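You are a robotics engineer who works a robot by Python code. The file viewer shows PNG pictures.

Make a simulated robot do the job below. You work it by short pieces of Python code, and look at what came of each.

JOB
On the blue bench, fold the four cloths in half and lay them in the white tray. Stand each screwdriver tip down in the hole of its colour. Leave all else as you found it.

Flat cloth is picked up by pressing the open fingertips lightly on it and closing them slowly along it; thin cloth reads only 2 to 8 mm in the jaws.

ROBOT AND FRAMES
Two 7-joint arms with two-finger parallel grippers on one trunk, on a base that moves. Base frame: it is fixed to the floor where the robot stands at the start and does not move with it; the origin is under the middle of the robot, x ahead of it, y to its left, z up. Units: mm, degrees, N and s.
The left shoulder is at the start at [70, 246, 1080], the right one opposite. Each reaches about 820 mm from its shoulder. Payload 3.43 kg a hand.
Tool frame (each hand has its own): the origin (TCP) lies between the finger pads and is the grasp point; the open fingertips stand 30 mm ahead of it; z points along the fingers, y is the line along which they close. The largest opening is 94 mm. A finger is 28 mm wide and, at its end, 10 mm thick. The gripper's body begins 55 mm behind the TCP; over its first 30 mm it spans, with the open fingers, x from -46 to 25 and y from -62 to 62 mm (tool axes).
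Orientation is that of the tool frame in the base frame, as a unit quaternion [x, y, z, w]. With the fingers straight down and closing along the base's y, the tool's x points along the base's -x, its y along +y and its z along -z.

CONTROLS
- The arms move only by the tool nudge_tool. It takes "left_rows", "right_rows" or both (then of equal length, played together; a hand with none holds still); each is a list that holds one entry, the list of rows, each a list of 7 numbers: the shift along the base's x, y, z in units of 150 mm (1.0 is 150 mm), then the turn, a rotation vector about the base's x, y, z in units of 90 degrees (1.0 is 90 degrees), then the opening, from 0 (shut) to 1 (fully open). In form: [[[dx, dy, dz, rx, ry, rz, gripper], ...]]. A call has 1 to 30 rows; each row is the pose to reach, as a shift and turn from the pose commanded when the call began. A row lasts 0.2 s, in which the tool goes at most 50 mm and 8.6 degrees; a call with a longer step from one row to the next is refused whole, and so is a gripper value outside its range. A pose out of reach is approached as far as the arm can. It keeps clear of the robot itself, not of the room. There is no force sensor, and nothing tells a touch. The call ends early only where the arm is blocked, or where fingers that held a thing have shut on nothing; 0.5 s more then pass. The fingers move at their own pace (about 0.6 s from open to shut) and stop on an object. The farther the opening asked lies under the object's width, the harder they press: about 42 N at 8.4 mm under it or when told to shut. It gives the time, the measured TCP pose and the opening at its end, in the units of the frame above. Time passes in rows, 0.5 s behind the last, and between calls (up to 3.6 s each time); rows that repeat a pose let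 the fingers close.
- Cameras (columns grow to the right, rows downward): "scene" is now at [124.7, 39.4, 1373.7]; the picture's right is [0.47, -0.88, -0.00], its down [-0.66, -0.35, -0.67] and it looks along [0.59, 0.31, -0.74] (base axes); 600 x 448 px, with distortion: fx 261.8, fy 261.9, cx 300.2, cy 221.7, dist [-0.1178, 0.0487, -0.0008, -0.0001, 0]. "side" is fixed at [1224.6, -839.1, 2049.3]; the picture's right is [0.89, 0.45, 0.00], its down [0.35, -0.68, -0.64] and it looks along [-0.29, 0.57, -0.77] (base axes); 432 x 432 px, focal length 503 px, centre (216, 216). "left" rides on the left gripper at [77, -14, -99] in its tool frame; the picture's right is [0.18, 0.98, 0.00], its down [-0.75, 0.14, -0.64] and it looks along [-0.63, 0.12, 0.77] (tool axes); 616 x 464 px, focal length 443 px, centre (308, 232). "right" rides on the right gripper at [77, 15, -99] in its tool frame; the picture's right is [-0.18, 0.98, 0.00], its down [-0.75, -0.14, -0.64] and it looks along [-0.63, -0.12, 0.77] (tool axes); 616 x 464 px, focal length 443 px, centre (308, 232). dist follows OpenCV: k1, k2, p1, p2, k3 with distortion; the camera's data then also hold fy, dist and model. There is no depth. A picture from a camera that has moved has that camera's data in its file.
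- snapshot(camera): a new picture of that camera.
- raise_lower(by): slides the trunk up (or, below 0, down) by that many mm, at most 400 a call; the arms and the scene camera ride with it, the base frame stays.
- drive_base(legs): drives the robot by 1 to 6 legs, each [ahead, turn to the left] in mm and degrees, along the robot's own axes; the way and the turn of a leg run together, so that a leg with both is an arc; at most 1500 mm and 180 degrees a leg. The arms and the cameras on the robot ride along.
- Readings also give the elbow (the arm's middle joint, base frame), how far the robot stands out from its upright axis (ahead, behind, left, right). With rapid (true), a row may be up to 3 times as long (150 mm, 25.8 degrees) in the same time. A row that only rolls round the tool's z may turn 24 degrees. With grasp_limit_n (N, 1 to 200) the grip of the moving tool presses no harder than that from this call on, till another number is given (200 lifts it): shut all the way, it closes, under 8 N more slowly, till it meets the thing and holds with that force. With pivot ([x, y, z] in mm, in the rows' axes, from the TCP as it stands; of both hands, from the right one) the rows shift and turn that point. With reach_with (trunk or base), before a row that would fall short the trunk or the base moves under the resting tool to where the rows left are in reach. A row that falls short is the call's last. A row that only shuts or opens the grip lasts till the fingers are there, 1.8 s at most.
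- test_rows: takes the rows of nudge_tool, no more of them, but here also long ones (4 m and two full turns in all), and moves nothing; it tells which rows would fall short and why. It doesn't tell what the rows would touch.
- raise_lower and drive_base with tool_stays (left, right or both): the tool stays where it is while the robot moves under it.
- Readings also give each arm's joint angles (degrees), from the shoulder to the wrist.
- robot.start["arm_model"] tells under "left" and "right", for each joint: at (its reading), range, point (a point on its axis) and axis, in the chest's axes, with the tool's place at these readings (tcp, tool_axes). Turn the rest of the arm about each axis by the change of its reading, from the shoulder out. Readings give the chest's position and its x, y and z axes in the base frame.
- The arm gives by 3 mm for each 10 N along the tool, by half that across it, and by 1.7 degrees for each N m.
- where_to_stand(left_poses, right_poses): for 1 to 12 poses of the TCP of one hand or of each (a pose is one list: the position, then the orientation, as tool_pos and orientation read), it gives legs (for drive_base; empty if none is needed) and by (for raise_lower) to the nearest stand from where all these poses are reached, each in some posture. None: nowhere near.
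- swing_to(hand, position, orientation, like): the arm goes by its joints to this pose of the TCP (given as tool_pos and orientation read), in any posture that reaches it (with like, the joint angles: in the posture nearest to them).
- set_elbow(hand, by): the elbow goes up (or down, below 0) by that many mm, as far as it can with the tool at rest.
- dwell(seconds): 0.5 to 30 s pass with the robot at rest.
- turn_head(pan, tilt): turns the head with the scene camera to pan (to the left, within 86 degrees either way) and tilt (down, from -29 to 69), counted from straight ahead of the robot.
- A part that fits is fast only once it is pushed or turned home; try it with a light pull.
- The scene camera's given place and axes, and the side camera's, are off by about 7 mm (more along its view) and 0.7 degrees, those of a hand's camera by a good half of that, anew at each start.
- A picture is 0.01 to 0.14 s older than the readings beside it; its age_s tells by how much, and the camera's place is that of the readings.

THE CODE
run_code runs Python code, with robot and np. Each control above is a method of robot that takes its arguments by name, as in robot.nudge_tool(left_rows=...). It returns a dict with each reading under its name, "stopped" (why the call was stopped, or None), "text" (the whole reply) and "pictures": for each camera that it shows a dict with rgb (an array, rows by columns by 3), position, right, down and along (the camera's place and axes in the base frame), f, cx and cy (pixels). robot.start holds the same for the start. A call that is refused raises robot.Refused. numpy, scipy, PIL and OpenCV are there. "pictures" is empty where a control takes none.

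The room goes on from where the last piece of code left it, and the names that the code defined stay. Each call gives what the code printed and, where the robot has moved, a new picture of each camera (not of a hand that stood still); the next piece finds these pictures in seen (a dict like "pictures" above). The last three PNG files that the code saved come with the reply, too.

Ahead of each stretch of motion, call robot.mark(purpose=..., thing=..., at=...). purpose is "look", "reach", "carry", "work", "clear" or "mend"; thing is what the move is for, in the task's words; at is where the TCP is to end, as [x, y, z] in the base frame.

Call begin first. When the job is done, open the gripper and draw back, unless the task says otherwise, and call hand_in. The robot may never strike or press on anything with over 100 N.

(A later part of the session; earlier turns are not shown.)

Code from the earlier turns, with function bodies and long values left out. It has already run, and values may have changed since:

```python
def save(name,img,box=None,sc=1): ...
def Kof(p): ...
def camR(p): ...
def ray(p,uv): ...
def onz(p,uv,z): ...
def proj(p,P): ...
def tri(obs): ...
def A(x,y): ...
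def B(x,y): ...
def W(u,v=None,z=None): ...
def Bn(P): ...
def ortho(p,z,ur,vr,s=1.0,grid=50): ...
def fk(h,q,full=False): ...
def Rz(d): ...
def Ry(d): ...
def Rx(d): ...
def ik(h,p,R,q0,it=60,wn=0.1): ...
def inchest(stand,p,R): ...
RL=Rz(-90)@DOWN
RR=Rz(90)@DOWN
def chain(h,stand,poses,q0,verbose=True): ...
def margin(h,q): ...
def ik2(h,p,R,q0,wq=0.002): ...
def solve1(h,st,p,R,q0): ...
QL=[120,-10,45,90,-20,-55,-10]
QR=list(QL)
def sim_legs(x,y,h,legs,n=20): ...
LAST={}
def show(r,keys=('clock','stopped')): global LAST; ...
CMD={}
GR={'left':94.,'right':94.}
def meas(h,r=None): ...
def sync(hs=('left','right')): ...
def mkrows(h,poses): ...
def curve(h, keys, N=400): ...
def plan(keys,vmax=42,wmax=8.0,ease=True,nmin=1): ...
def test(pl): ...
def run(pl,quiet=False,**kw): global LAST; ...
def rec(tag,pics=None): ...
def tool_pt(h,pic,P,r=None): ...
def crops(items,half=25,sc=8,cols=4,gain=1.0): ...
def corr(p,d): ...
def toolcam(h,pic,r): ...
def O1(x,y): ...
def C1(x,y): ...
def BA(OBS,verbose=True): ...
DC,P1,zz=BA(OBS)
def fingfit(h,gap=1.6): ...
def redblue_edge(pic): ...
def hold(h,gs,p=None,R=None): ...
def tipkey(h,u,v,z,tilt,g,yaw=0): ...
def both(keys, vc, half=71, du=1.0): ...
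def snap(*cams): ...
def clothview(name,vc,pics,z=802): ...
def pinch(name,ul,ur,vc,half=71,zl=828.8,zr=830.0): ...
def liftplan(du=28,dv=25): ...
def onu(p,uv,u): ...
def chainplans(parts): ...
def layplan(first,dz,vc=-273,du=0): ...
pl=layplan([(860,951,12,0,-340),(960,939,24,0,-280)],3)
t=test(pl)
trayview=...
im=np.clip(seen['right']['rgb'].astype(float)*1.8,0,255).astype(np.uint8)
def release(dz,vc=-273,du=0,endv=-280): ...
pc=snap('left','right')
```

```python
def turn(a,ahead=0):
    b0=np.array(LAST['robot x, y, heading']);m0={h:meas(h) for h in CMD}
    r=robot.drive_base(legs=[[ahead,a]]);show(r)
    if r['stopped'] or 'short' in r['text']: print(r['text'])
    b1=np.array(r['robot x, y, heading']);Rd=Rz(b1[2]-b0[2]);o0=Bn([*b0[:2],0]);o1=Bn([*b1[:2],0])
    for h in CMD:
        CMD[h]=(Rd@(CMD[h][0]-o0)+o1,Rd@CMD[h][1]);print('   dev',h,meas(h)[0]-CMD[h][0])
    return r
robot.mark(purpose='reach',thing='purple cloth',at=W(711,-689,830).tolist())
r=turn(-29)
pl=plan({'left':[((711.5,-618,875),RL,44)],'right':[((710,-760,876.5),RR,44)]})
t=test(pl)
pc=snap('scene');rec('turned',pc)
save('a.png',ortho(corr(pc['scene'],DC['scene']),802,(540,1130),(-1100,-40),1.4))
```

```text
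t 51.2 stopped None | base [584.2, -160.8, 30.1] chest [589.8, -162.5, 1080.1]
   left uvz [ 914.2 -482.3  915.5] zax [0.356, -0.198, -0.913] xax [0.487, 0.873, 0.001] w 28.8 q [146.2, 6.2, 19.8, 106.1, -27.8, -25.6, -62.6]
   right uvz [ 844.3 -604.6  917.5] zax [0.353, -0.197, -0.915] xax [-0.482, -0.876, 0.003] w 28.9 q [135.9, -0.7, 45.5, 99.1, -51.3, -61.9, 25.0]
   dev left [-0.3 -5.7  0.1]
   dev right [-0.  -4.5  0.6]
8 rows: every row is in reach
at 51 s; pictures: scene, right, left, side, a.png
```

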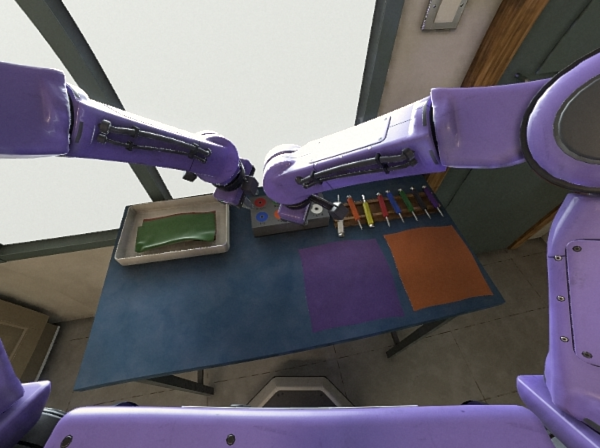

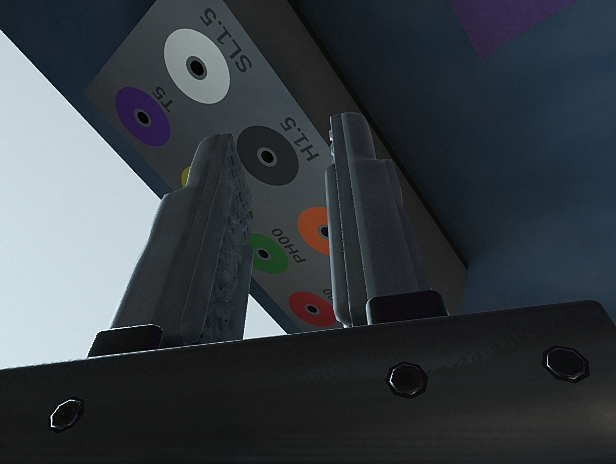

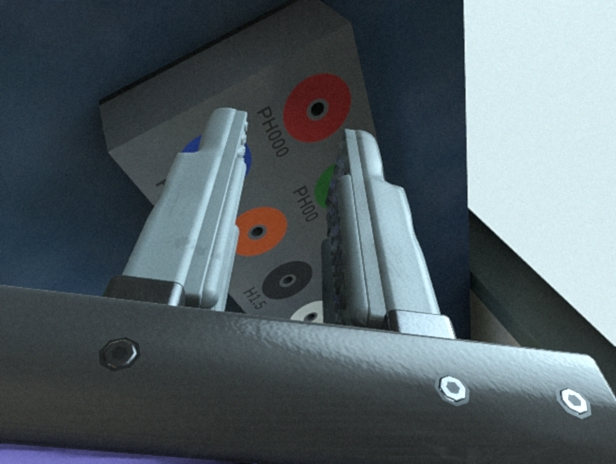

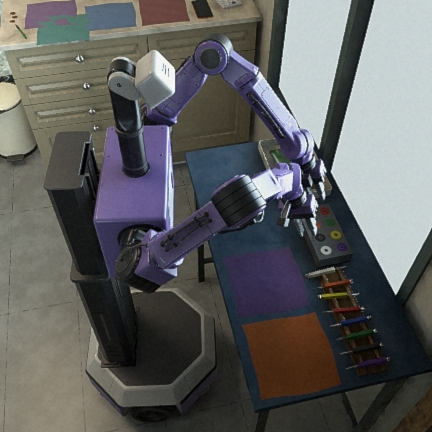

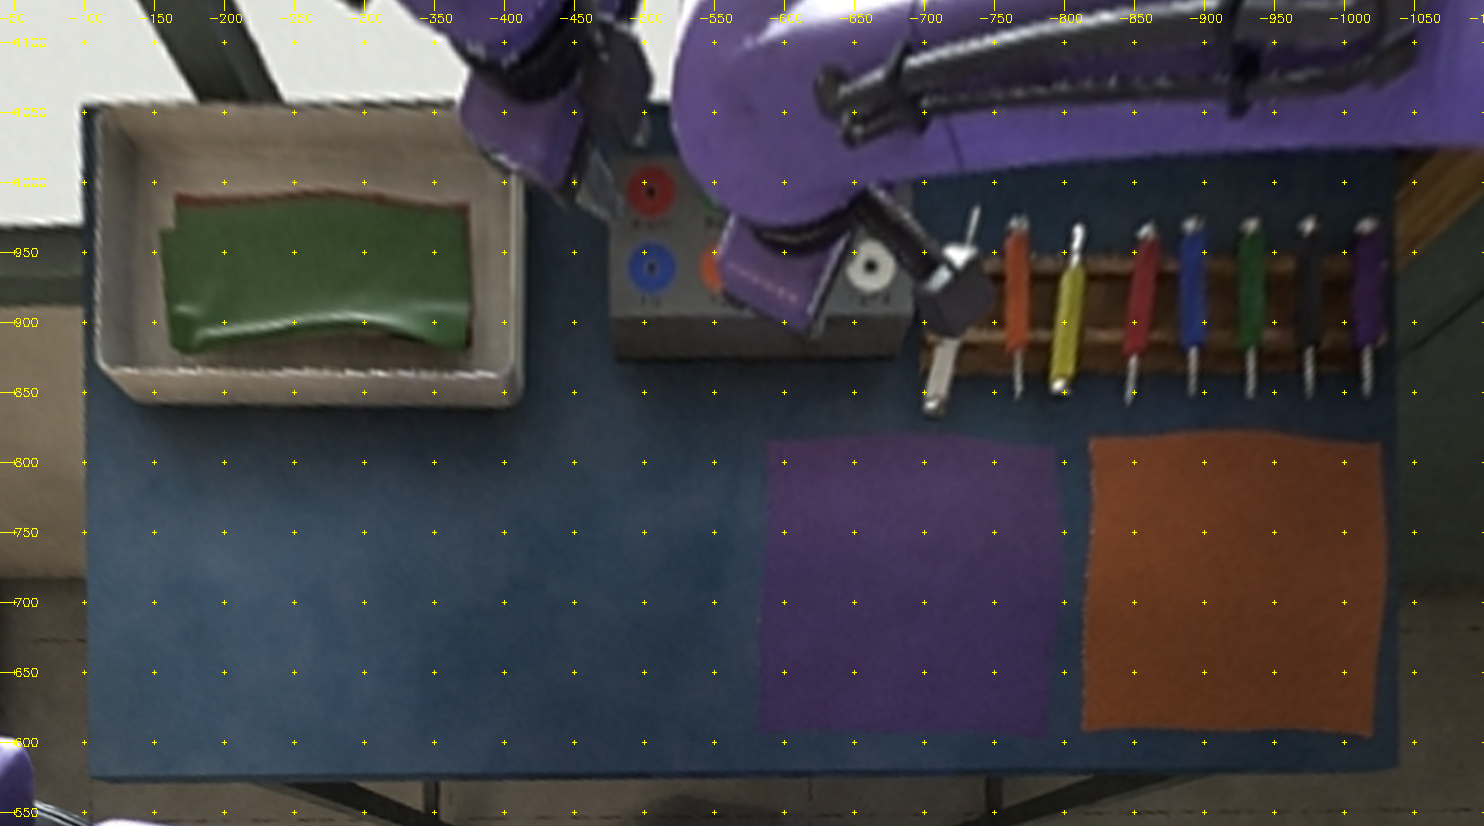

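```python
def turn(a,ahead=0):
    r=robot.drive_base(legs=[[ahead,a]]);show(r)
    if r['stopped'] or 'short' in r['text']: print(r['text'])
    sync();return r
sync()
pl=plan({'left':[((790,-565,908),Rz(-11)@Ry(-9)@RL,38),((711.5,-620,875),RL,44)],'right':[((762,-699,909),Rz(-11)@Ry(-9)@RR,38),((710,-762,876.5),RR,44)]})
r=run(pl)
pc=snap('left','right');rec('hover purple',pc);clothview('a.png',-690,pc)
```

```text
t 54.1 stopped None | base [584.2, -160.8, 30.1] chest [589.7, -162.7, 1079.5]
   left uvz [ 711.1 -619.8  875.1] zax [0.001, -0.002, -1.0] xax [-0.0, 1.0, -0.002] w 43.8 q [144.9, -13.3, 43.2, 105.3, -9.7, -49.2, -6.9]
   right uvz [ 709.7 -762.6  876.3] zax [-0.001, 0.002, -1.0] xax [0.003, -1.0, -0.002] w 43.9 q [137.3, 43.1, 36.9, 125.5, -50.6, -69.8, -20.1]
   dev left [-0.4  0.2  0.1] [-0.1 -0.   0. ]
   dev right [-0.3 -0.6 -0.2] [0.1 0.  0.2]
at 54 s; pictures: scene, right, left, side, a.png
```

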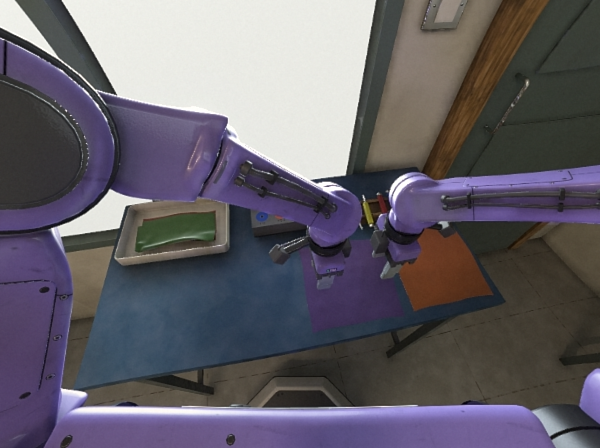

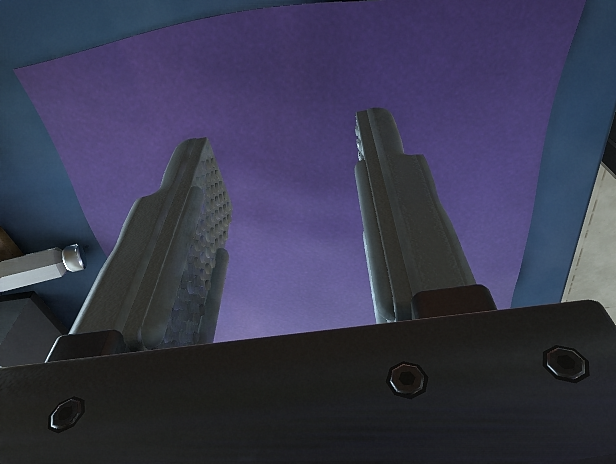

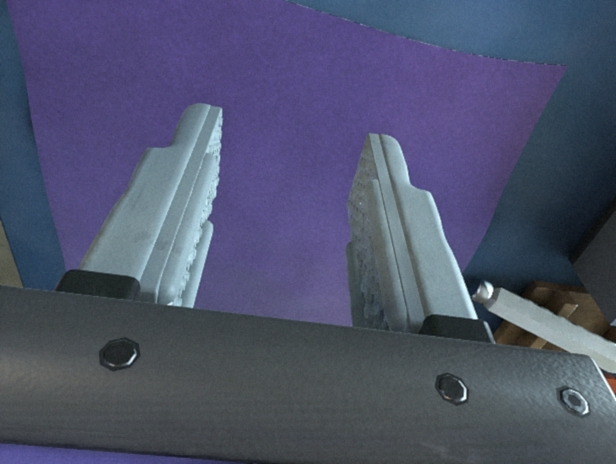

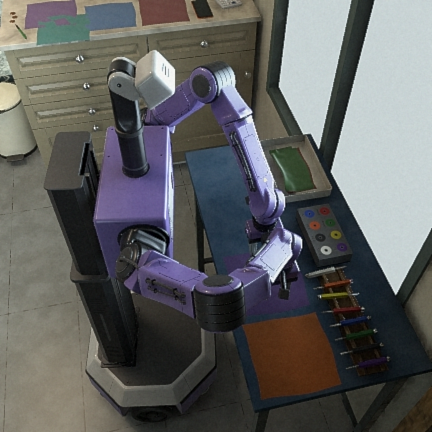

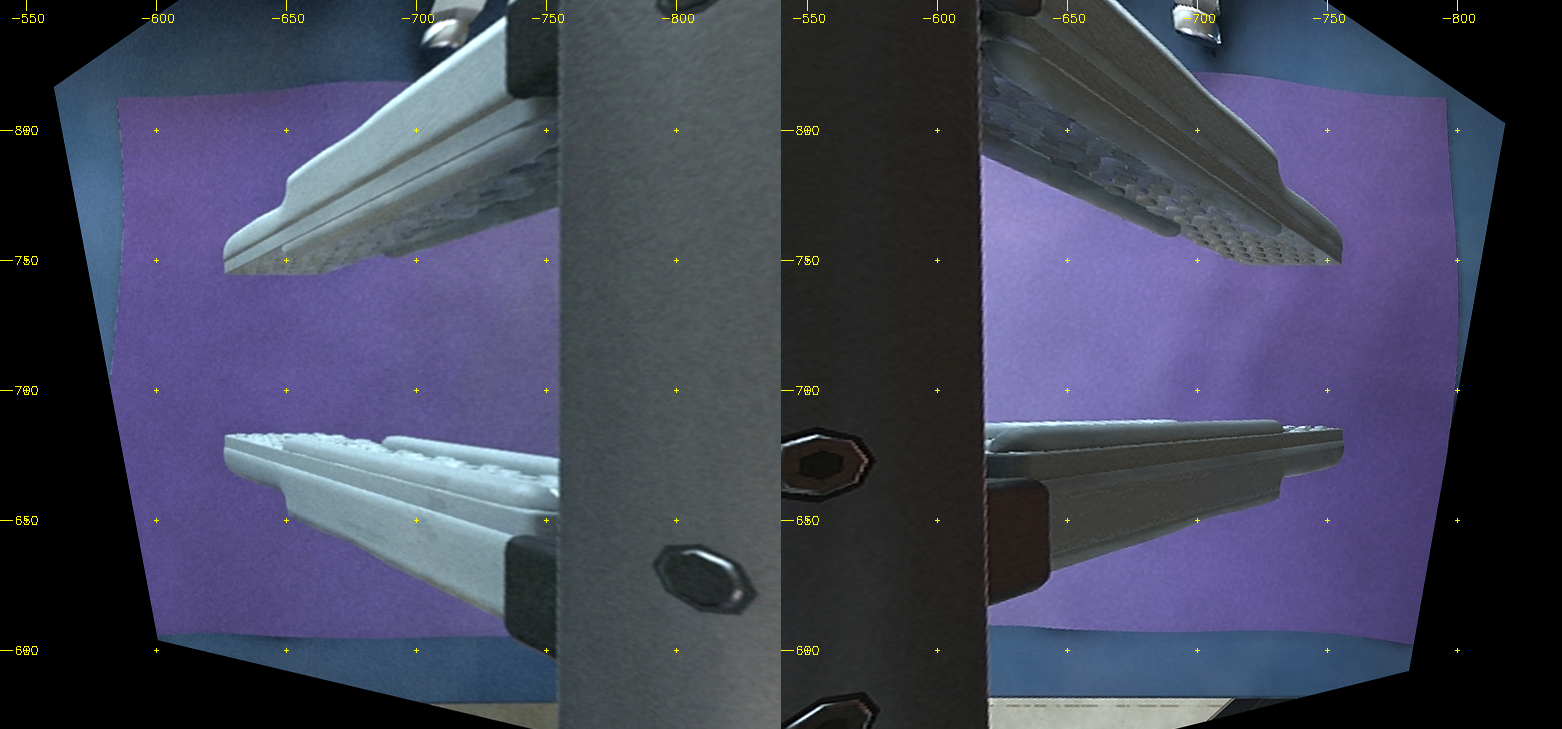

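```python
def pinch(name,ul,ur,vc,half=71,zl=829.0,zr=830.1):
    PL=np.array([ul,vc+half,zl]);PR=np.array([ur,vc-half,zr])
    pl=plan({'left':[(PL+[0,0,8],RL,44)],'right':[(PR+[0,0,8],RR,44)]},vmax=25,ease=False)
    for dz in(3,0):
        pl['left'].append((PL+[0,0,dz],RL,44));pl['right'].append((PR+[0,0,dz],RR,44))
    r=run(pl)
    if r['stopped']: return r
    dv={h:meas(h)[0][2]-CMD[h][0][2] for h in CMD}
    if min(dv.values())<0.6 or max(dv.values())>5:
        print('touch not as expected',dv);return r
    PL[2]=meas('left')[0][2]-1.6;PR[2]=meas('right')[0][2]-1.7
    robot.mark(purpose='work',thing=name+' cloth: pinch its middle line to fold it in half',at=W((PL+PR)/2).tolist())
    gs=[39,34,29,24,19,14,7,0]
    return run({'left':hold('left',gs,PL),'right':hold('right',gs,PR)})
r=pinch('purple',710.3,709.3,-687.3,72)
pc=snap('left','right');rec('pinch purple',pc);clothview('a.png',-690,pc)
```

```text
t 55.3 stopped None | base [584.2, -160.8, 30.1] chest [588.4, -162.9, 1079.8]
   left uvz [ 709.7 -615.   830.7] zax [0.001, -0.002, -1.0] xax [-0.0, 1.0, -0.002] w 43.8 q [137.9, -14.5, 41.5, 105.2, -18.6, -43.6, -3.5]
   right uvz [ 709.  -759.4  831.9] zax [0.002, 0.001, -1.0] xax [0.003, -1.0, -0.001] w 43.8 q [130.9, 40.3, 35.2, 124.5, -58.7, -62.9, -18.8]
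   dev left [-0.6  0.3  1.7] [-0.1 -0.   0. ]
   dev right [-0.3 -0.1  1.8] [ 0.  -0.1  0.2]
t 58.7 stopped None | base [584.2, -160.8, 30.1] chest [588.7, -162.8, 1079.5]
   left uvz [ 709.4 -615.1  830.7] zax [-0.0, -0.004, -1.0] xax [-0.003, 1.0, -0.004] w 1.8 q [137.9, -14.4, 41.6, 105.3, -18.5, -43.6, -3.3]
   right uvz [ 708.7 -758.9  831.8] zax [0.006, -0.004, -1.0] xax [-0.002, -1.0, 0.004] w 1.9 q [131.1, 40.1, 35.0, 124.8, -59.1, -62.6, -18.1]
   dev left [-0.9  0.2  1.6] [-0.3  0.   0.2]
   dev right [-0.6  0.4  1.6] [-0.2 -0.4 -0.1]
at 59 s; pictures: scene, right, left, side, a.png
```

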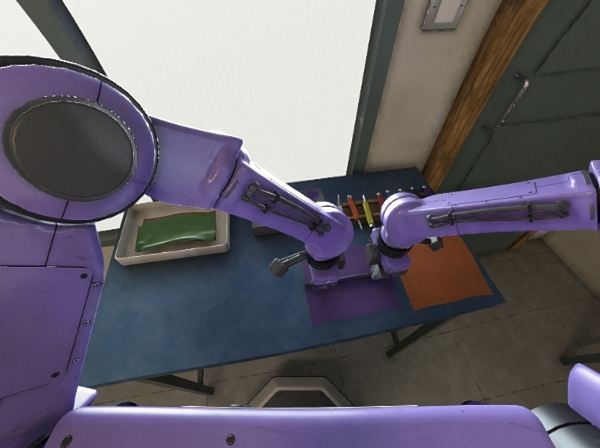

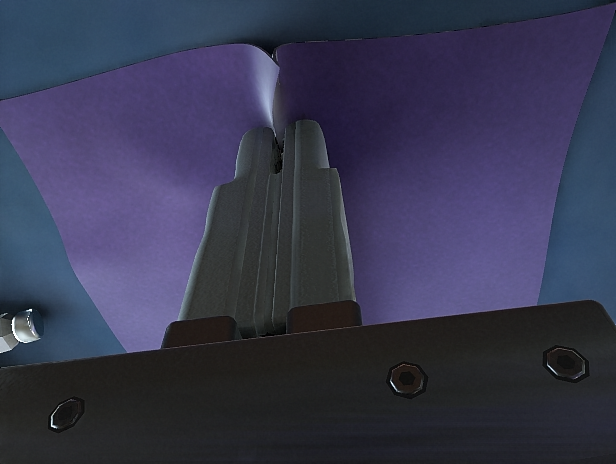

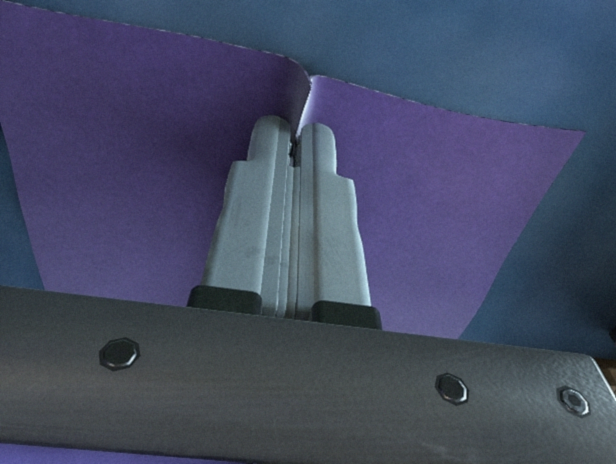

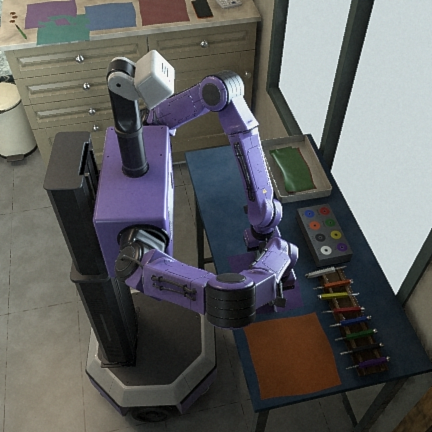

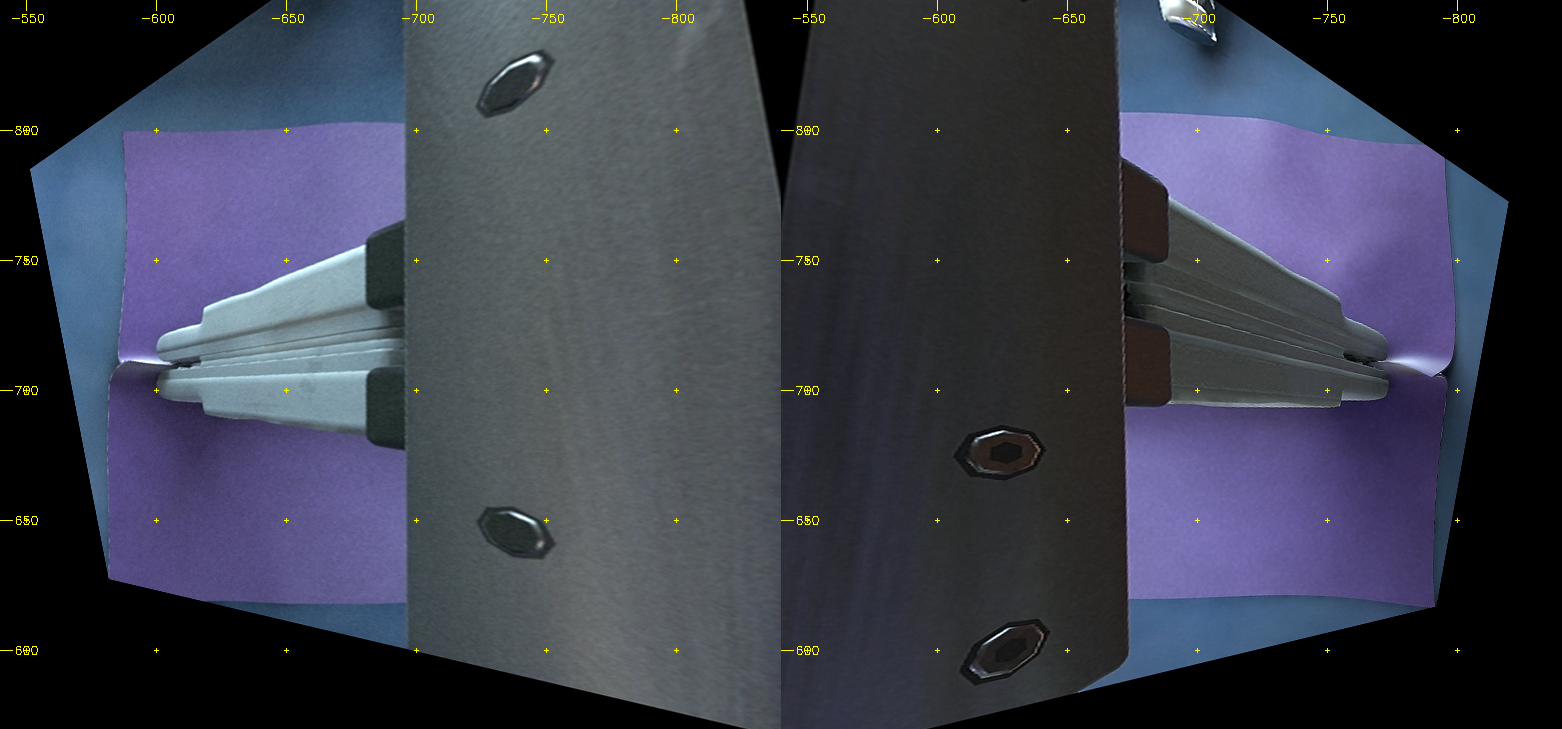

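```python
def both(keys,vc,half=71,du=1.0):
    # keys: (u,z,tilt,grip[,vc[,yaw]]) of the fingertips' middle
    out={'left':[],'right':[]}
    for k in keys:
        yaw=k[5] if len(k)>5 else 0;c=np.array([k[0],k[4] if len(k)>4 else vc,0])
        for h,s in(('left',1),('right',-1)):
            p=c+Rz(yaw)@[s*du,s*HALF,0];out[h].append(tipkey(h,p[0],p[1],k[1],k[2],k[3],yaw))
    return out
HALF=72
robot.mark(purpose='work',thing='purple cloth: lift it by its middle line so that it folds in half',at=W(720,-670,975).tolist())
r=run(liftplan(10,15))
print(LAST['left_gripper_width'],LAST['right_gripper_width'])
if min(LAST['left_gripper_width'],LAST['right_gripper_width'])>1.2:
    robot.mark(purpose='carry',thing='folded purple cloth into the white tray',at=W(875,-273,848).tolist())
    r=turn(29)
    print(np.linalg.norm(CMD['left'][0]-CMD['right'][0]))
    pl=layplan([(810,950,7,0,-405,19),(880,951,15,0,-335,9),(960,941,24,0,-280,1)],6,du=2)
    t=test(pl)
```

```text
t 60.8 stopped None | base [584.2, -160.8, 30.1] chest [589.7, -162.5, 1080.1]
   left uvz [ 720.3 -600.4  971.9] zax [-0.0, -0.004, -1.0] xax [-0.003, 1.0, -0.004] w 1.8 q [151.5, -0.9, 48.3, 105.8, -6.6, -65.8, -2.6]
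   right uvz [ 719.8 -744.6  973.2] zax [-0.001, 0.002, -1.0] xax [-0.002, -1.0, -0.002] w 1.9 q [147.3, 40.8, 42.9, 121.1, -31.6, -82.5, -20.4]
   dev left [ 0.  -0.1 -0.2] [-0.3  0.   0.2]
   dev right [ 0.5 -0.3  0. ] [ 0.1  0.  -0.1]
1.8 1.9
t 62.8 stopped None | base [590.4, -158.4, 59.2] chest [590.1, -163.0, 1080.2]
   left uvz [ 718.4 -406.3  972.1] zax [0.001, -0.002, -1.0] xax [-0.488, 0.873, -0.002] w 1.8 q [151.6, -0.8, 48.3, 105.9, -6.6, -65.8, -2.6]
   right uvz [ 788.2 -532.5  972.7] zax [-0.003, 0.003, -1.0] xax [0.493, -0.87, -0.004] w 1.8 q [147.2, 40.9, 43.0, 121.2, -31.7, -82.4, -20.8]
144.16174943444605
25 rows: every row is in reach
at 63 s; pictures: scene, right, left, side
```

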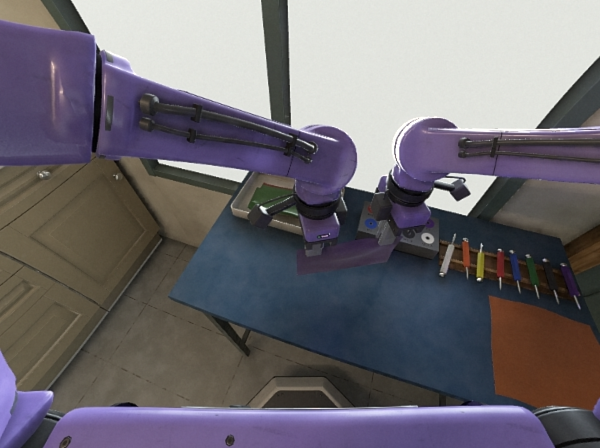

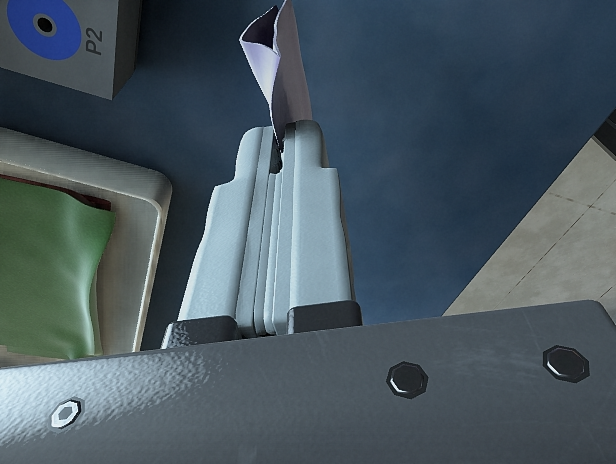

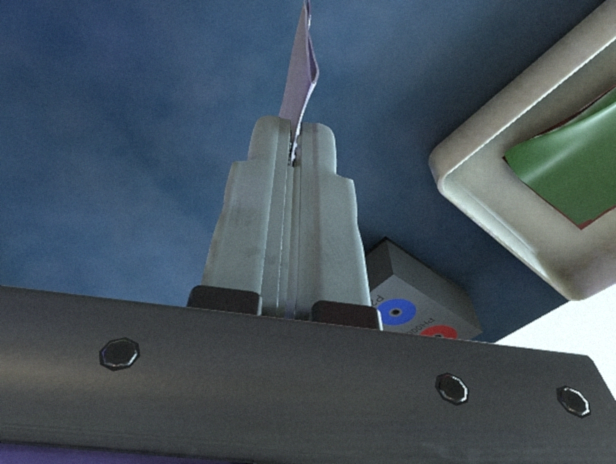

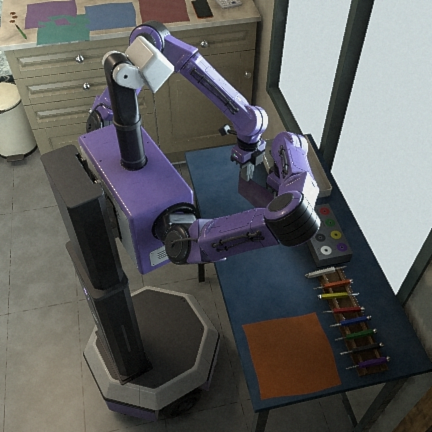

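```python
rec('lift purple')
pl=layplan([(810,950,7,0,-405,19),(880,951,15,0,-335,9),(960,941,24,0,-280,1)],7,vc=-272,du=2)
r=run(pl)
pc=snap('left','right');rec('laid purple',pc);trayview('a.png',pc,810)
```

```text
t 68.8 stopped None | base [590.5, -158.4, 59.1] chest [589.6, -162.3, 1080.3]
   left uvz [ 877.  -200.   848.3] zax [0.572, -0.001, -0.82] xax [0.002, 1.0, 0.001] w 1.8 q [135.0, -5.2, 11.1, 100.6, -66.0, 0.9, -32.8]
   right uvz [ 875.5 -343.5  849.9] zax [0.571, -0.002, -0.821] xax [0.001, -1.0, 0.003] w 1.9 q [128.8, -10.8, 35.6, 94.0, -70.0, -52.5, 37.4]
   dev left [ 0.2  0.  -0.3] [ 0.   0.1 -0.1]
   dev right [ 0.7  0.5 -0.2] [-0.2  0.2  0.1]
at 69 s; pictures: scene, right, left, side, a.png
```

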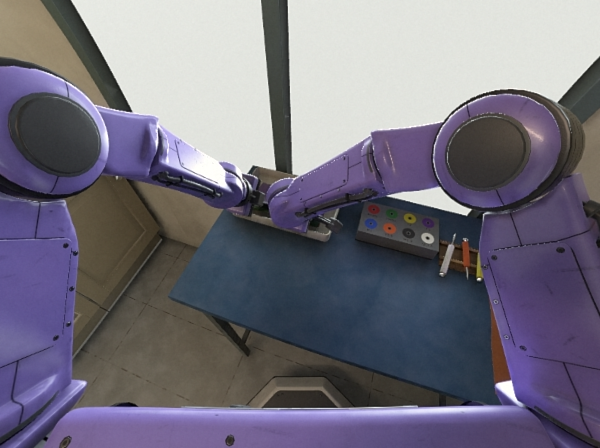

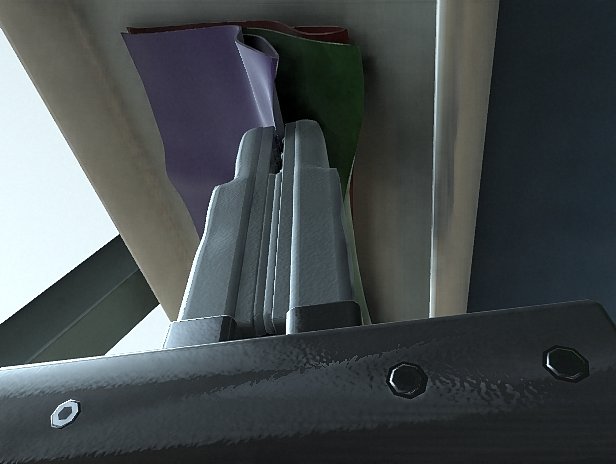

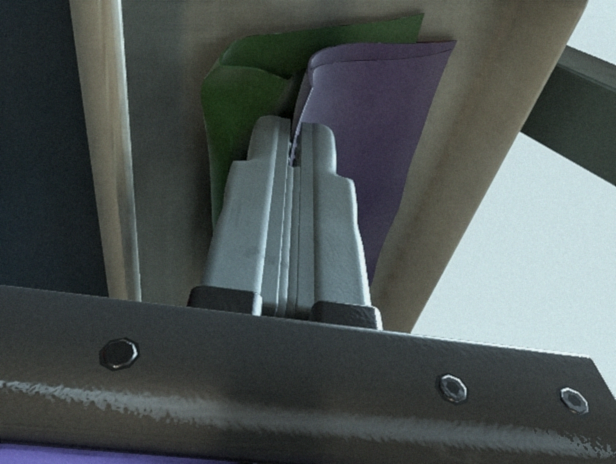

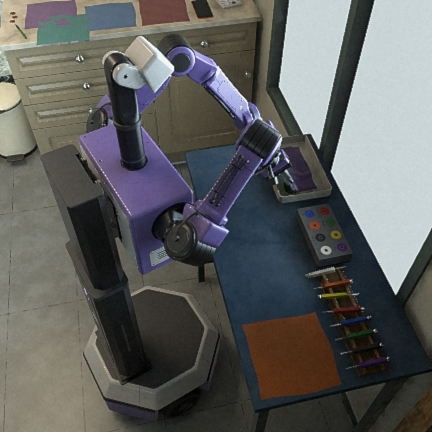

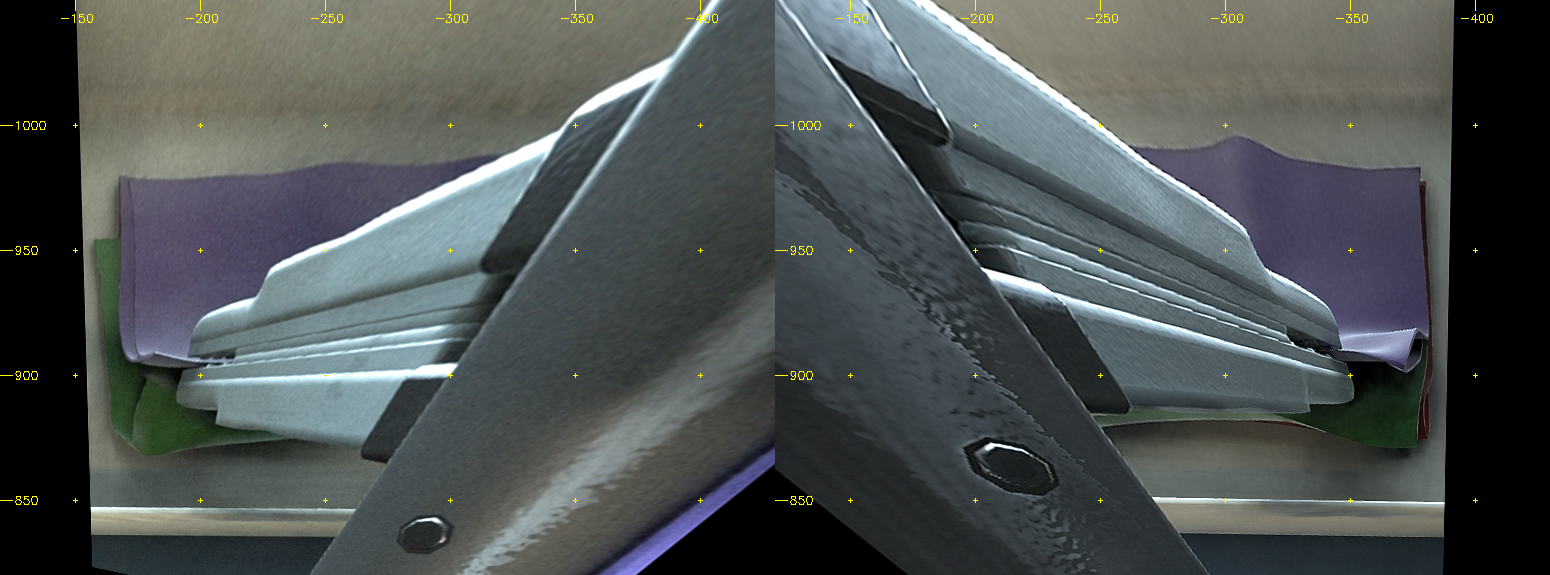

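```python
robot.mark(purpose='clear',thing='purple cloth',at=W(830,-280,918).tolist())
def release(dz,vc=-272,du=0,endv=-280,endz=892):
    return chainplans([(both([(887+du,815.5+dz,35,0),(885+du,816+dz,35,14)],vc),None),
        (both([(872+du,832+dz,35,16),(843,endz,24,30,endv)],vc),dict(vmax=22))])
r=run(release(8,du=2))
pc=snap('left','right');rec('released purple',pc);trayview('a.png',pc,811)
for hd in(-30,-36,-42):
    st=(344,-505,hd,1080)
    print(hd,solve1('left',st,(712,-846,832),RL,QL),solve1('right',st,(711,-991,832),RR,QR))
```

```text
t 70.7 stopped None | base [590.5, -158.4, 59.1] chest [589.6, -162.2, 1079.5]
   left uvz [ 831.7 -207.5  919.7] zax [0.408, -0.002, -0.913] xax [0.004, 1.0, 0.0] w 28.8 q [141.4, 17.9, 28.9, 106.0, -49.8, -35.6, -43.7]
   right uvz [ 829.8 -351.4  920.9] zax [0.407, -0.004, -0.914] xax [-0.005, -1.0, 0.003] w 28.3 q [136.3, 0.0, 45.8, 99.5, -51.1, -62.6, 25.7]
   dev left [-0.1  0.5  0.3] [-0.  -0.1 -0.2]
   dev right [ 0.   0.6 -0. ] [-0.1 -0.  -0.3]
-30 (array([ 99.8,  -7.9,  66.7,  66.8, -45.8, -85.3,  34.3]), 0.0031048163924058078) (array([122.2,  27.6,  30.9,  87. , -34.6, -64.5, -70.8]), 0.0018085968216263145)
-36 (array([110.3,  -3.7,  54.1,  75.8, -37.1, -73.3,  31. ]), 0.0002179340044668232) (array([116.5,  20. ,  37.2,  78.8, -32.5, -68.2, -72. ]), 0.001684363044846044)
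-42 (array([121.1,  -3.3,  40.6,  84.1, -26.1, -61.1,  24. ]), 0.00010038958394596941) (array([110.7,  12.4,  43.6,  69.5, -31.9, -73.4, -72.7]), 0.0005350006366323357)
at 71 s; pictures: scene, right, left, side, a.png
```

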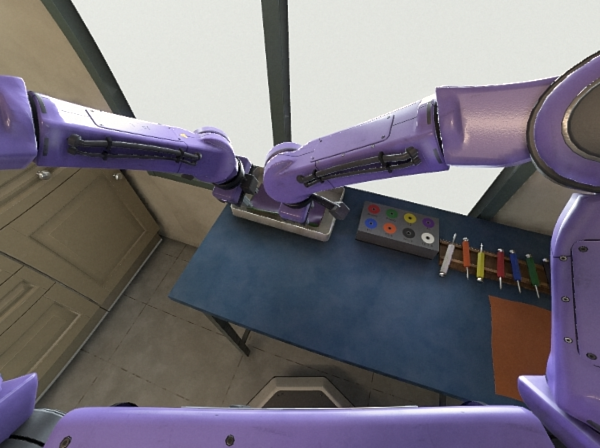

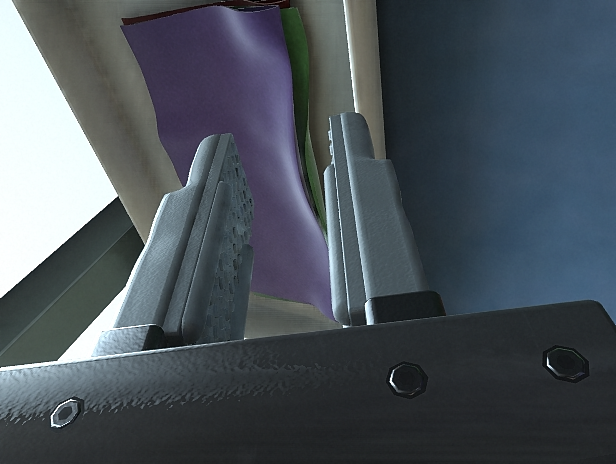

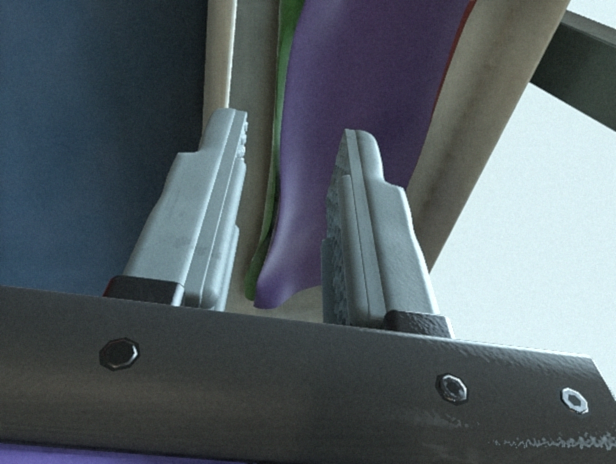

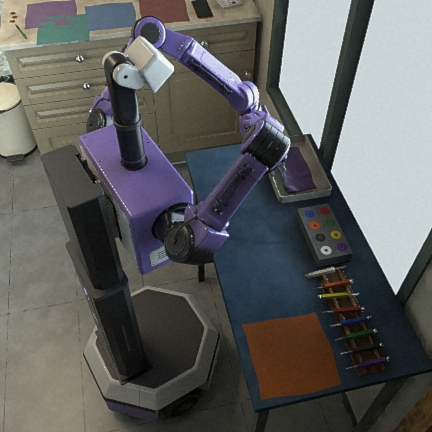

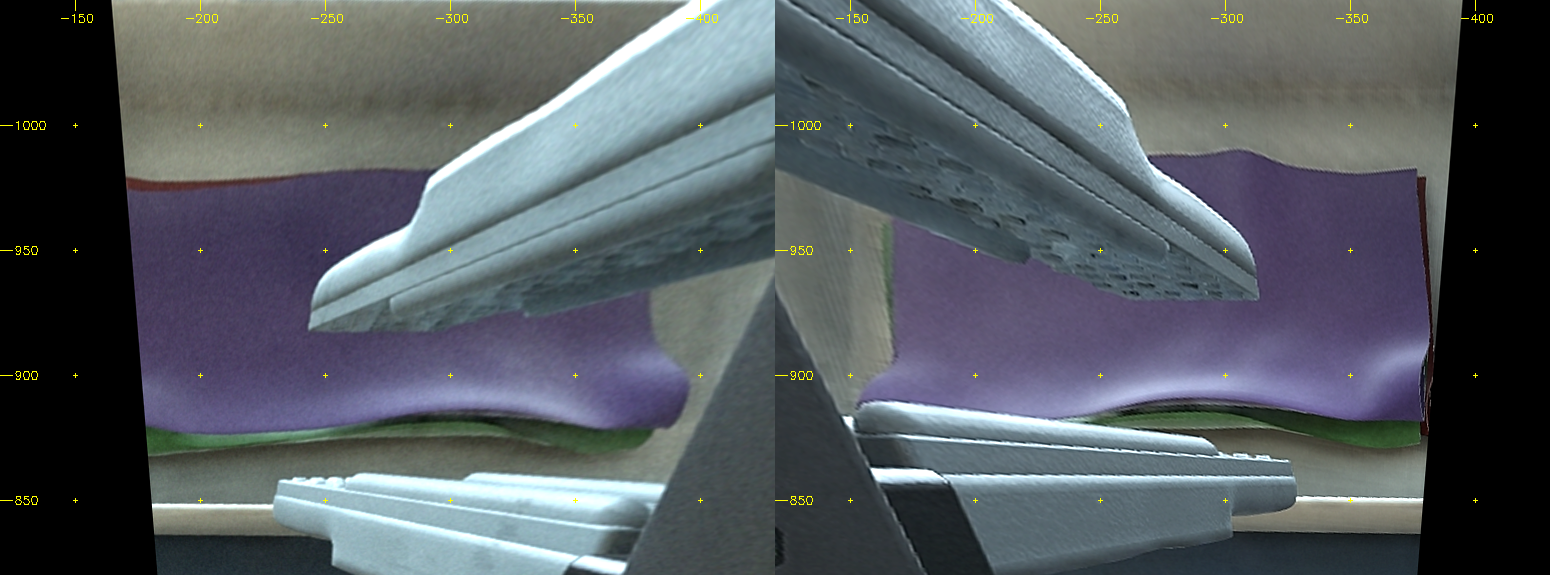

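```python
robot.mark(purpose='reach',thing='orange cloth',at=W(711,-919,830).tolist())
r=turn(-55)
pc=snap('left','right','scene');rec('turned orange',pc)
save('b.png',pc['left']['rgb'],None,2)
pl=plan({'left':[((775,-800,912),Rz(-25)@Ry(-10)@RL,38),((711.5,-847,875),RL,44)],'right':[((716,-931,913),Rz(-25)@Ry(-10)@RR,38),((711,-991,876.5),RR,44)]})
t=test(pl)
if 'every row' in t['text']:
    r=run(pl)
    pc=snap('left','right');rec('hover orange',pc);clothview('a.png',-920,pc)
```

```text
t 73.7 stopped None | base [591.0, -162.3, 3.9] chest [589.6, -161.7, 1079.5]
   left uvz [ 868.4 -732.7  919.2] zax [0.233, -0.336, -0.913] xax [0.819, 0.573, -0.002] w 28.8 q [141.4, 17.8, 28.9, 105.9, -49.7, -35.5, -43.7]
   right uvz [ 749.8 -813.9  920.7] zax [0.231, -0.338, -0.912] xax [-0.821, -0.57, 0.004] w 28.3 q [136.3, -0.1, 45.7, 99.4, -51.1, -62.5, 25.6]
9 rows: every row is in reach
t 76.1 stopped None | base [590.9, -162.3, 4.0] chest [589.4, -162.5, 1079.1]
   left uvz [ 710.7 -847.2  874.7] zax [-0.001, 0.002, -1.0] xax [-0.003, 1.0, 0.002] w 43.8 q [127.5, -14.0, 38.7, 76.8, -9.3, -65.9, 15.2]
   right uvz [ 711.  -991.2  876.8] zax [-0.003, 0.003, -1.0] xax [0.0, -1.0, -0.003] w 43.4 q [112.8, 28.3, 53.5, 79.5, -40.0, -84.0, -61.7]
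   dev left [-0.8 -0.2 -0.3] [0.1 0.  0.2]
   dev right [-0.  -0.2  0.3] [0.2 0.2 0. ]
at 76 s; pictures: scene, right, left, side, b.png, a.png
```

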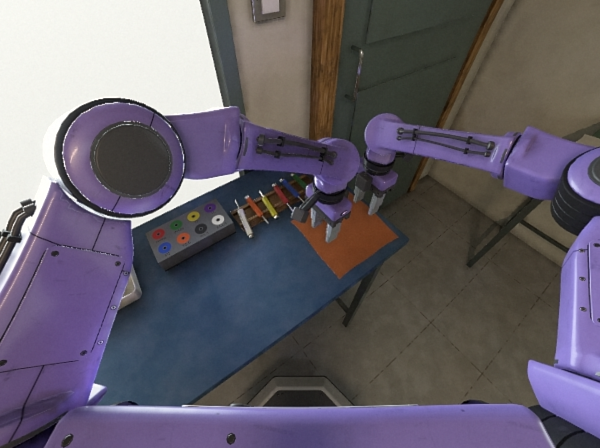

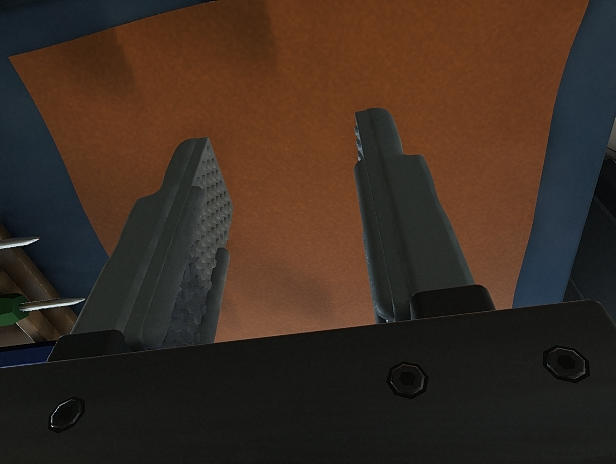

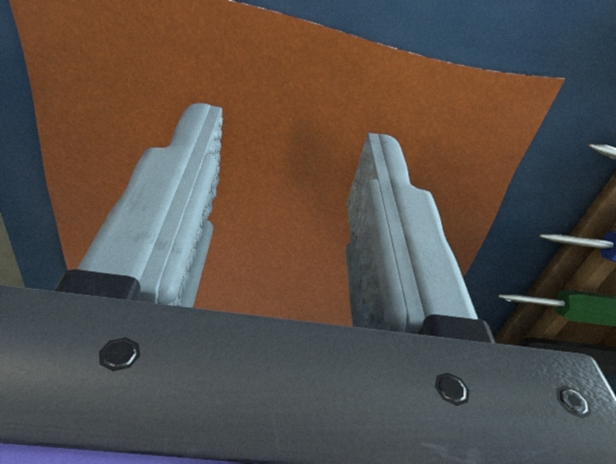

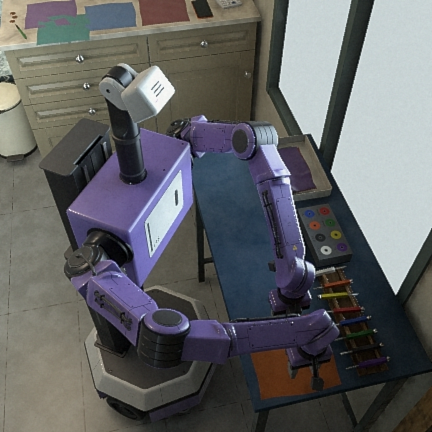

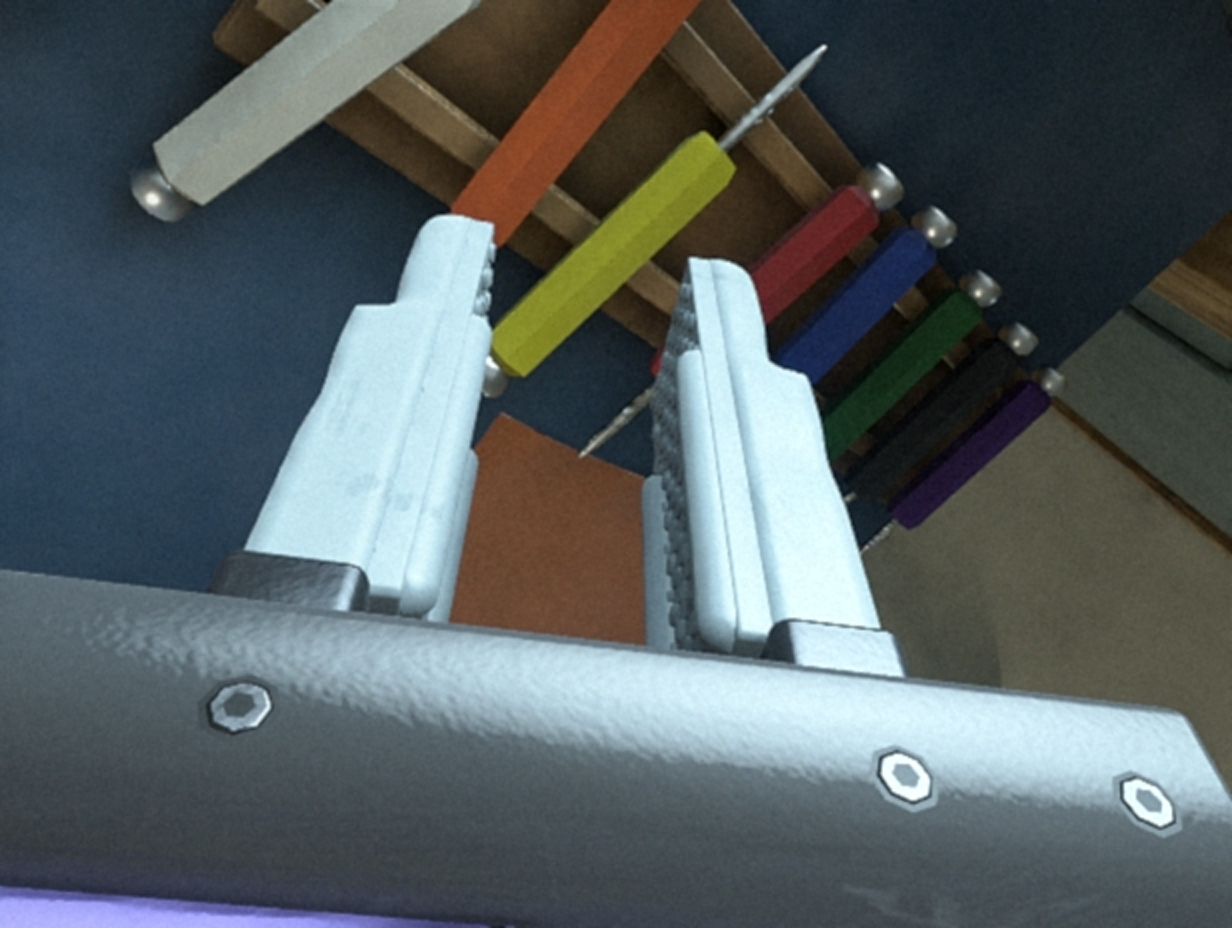

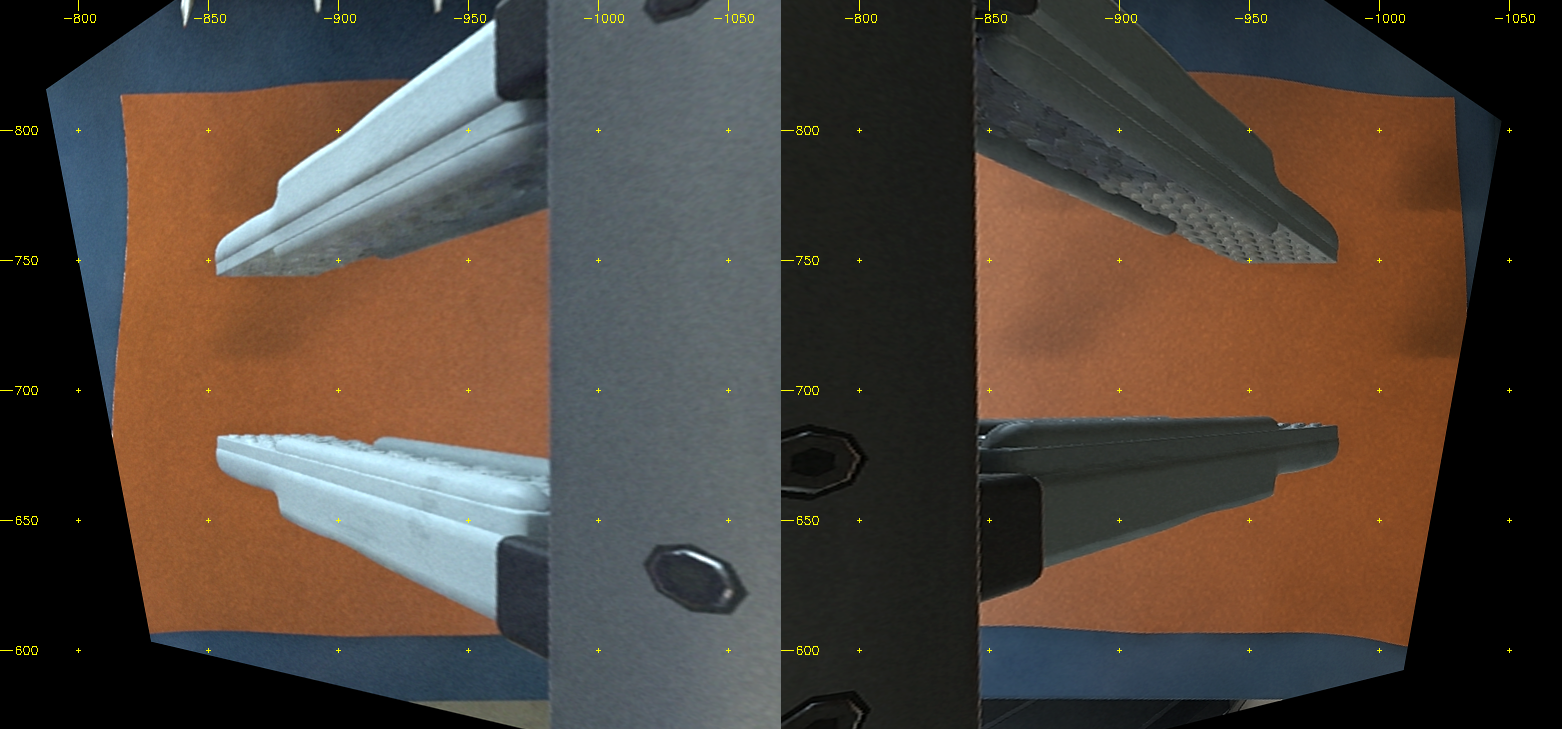

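```python
r=pinch('orange',711.4,708.9,-919.7,72.5)
pc=snap('left','right');rec('pinch orange',pc);clothview('a.png',-920,pc)
```

```text
t 77.1 stopped None | base [591.0, -162.3, 4.0] chest [589.0, -162.5, 1078.8]
   left uvz [ 711.1 -847.6  830.5] zax [0.0, 0.0, -1.0] xax [-0.0, 1.0, 0.0] w 43.8 q [121.1, -14.2, 38.3, 75.6, -15.8, -62.0, 16.5]
   right uvz [ 709.1 -992.2  832.2] zax [-0.001, 0.002, -1.0] xax [-0.002, -1.0, -0.002] w 43.5 q [108.5, 27.7, 52.0, 79.0, -44.2, -78.3, -63.3]
   dev left [-0.3 -0.4  1.5] [0. 0. 0.]
   dev right [ 0.2 -0.   2.1] [ 0.1  0.  -0.1]
t 79.9 stopped None | base [590.9, -162.3, 4.0] chest [589.0, -162.5, 1078.7]
   left uvz [ 711.  -847.3  830.5] zax [0.001, -0.002, -1.0] xax [-0.0, 1.0, -0.002] w 0.0 q [121.3, -14.2, 38.3, 75.8, -15.9, -61.8, 16.4]
   right uvz [ 708.7 -991.9  832.1] zax [0.0, 0.0, -1.0] xax [-0.002, -1.0, 0.0] w 1.8 q [108.7, 27.8, 51.9, 79.2, -44.3, -78.1, -63.2]
   dev left [-0.4 -0.1  1.6] [-0.1 -0.   0. ]
   dev right [-0.2  0.3  1.6] [ 0.   0.  -0.1]
at 80 s; pictures: scene, right, left, side, a.png
```

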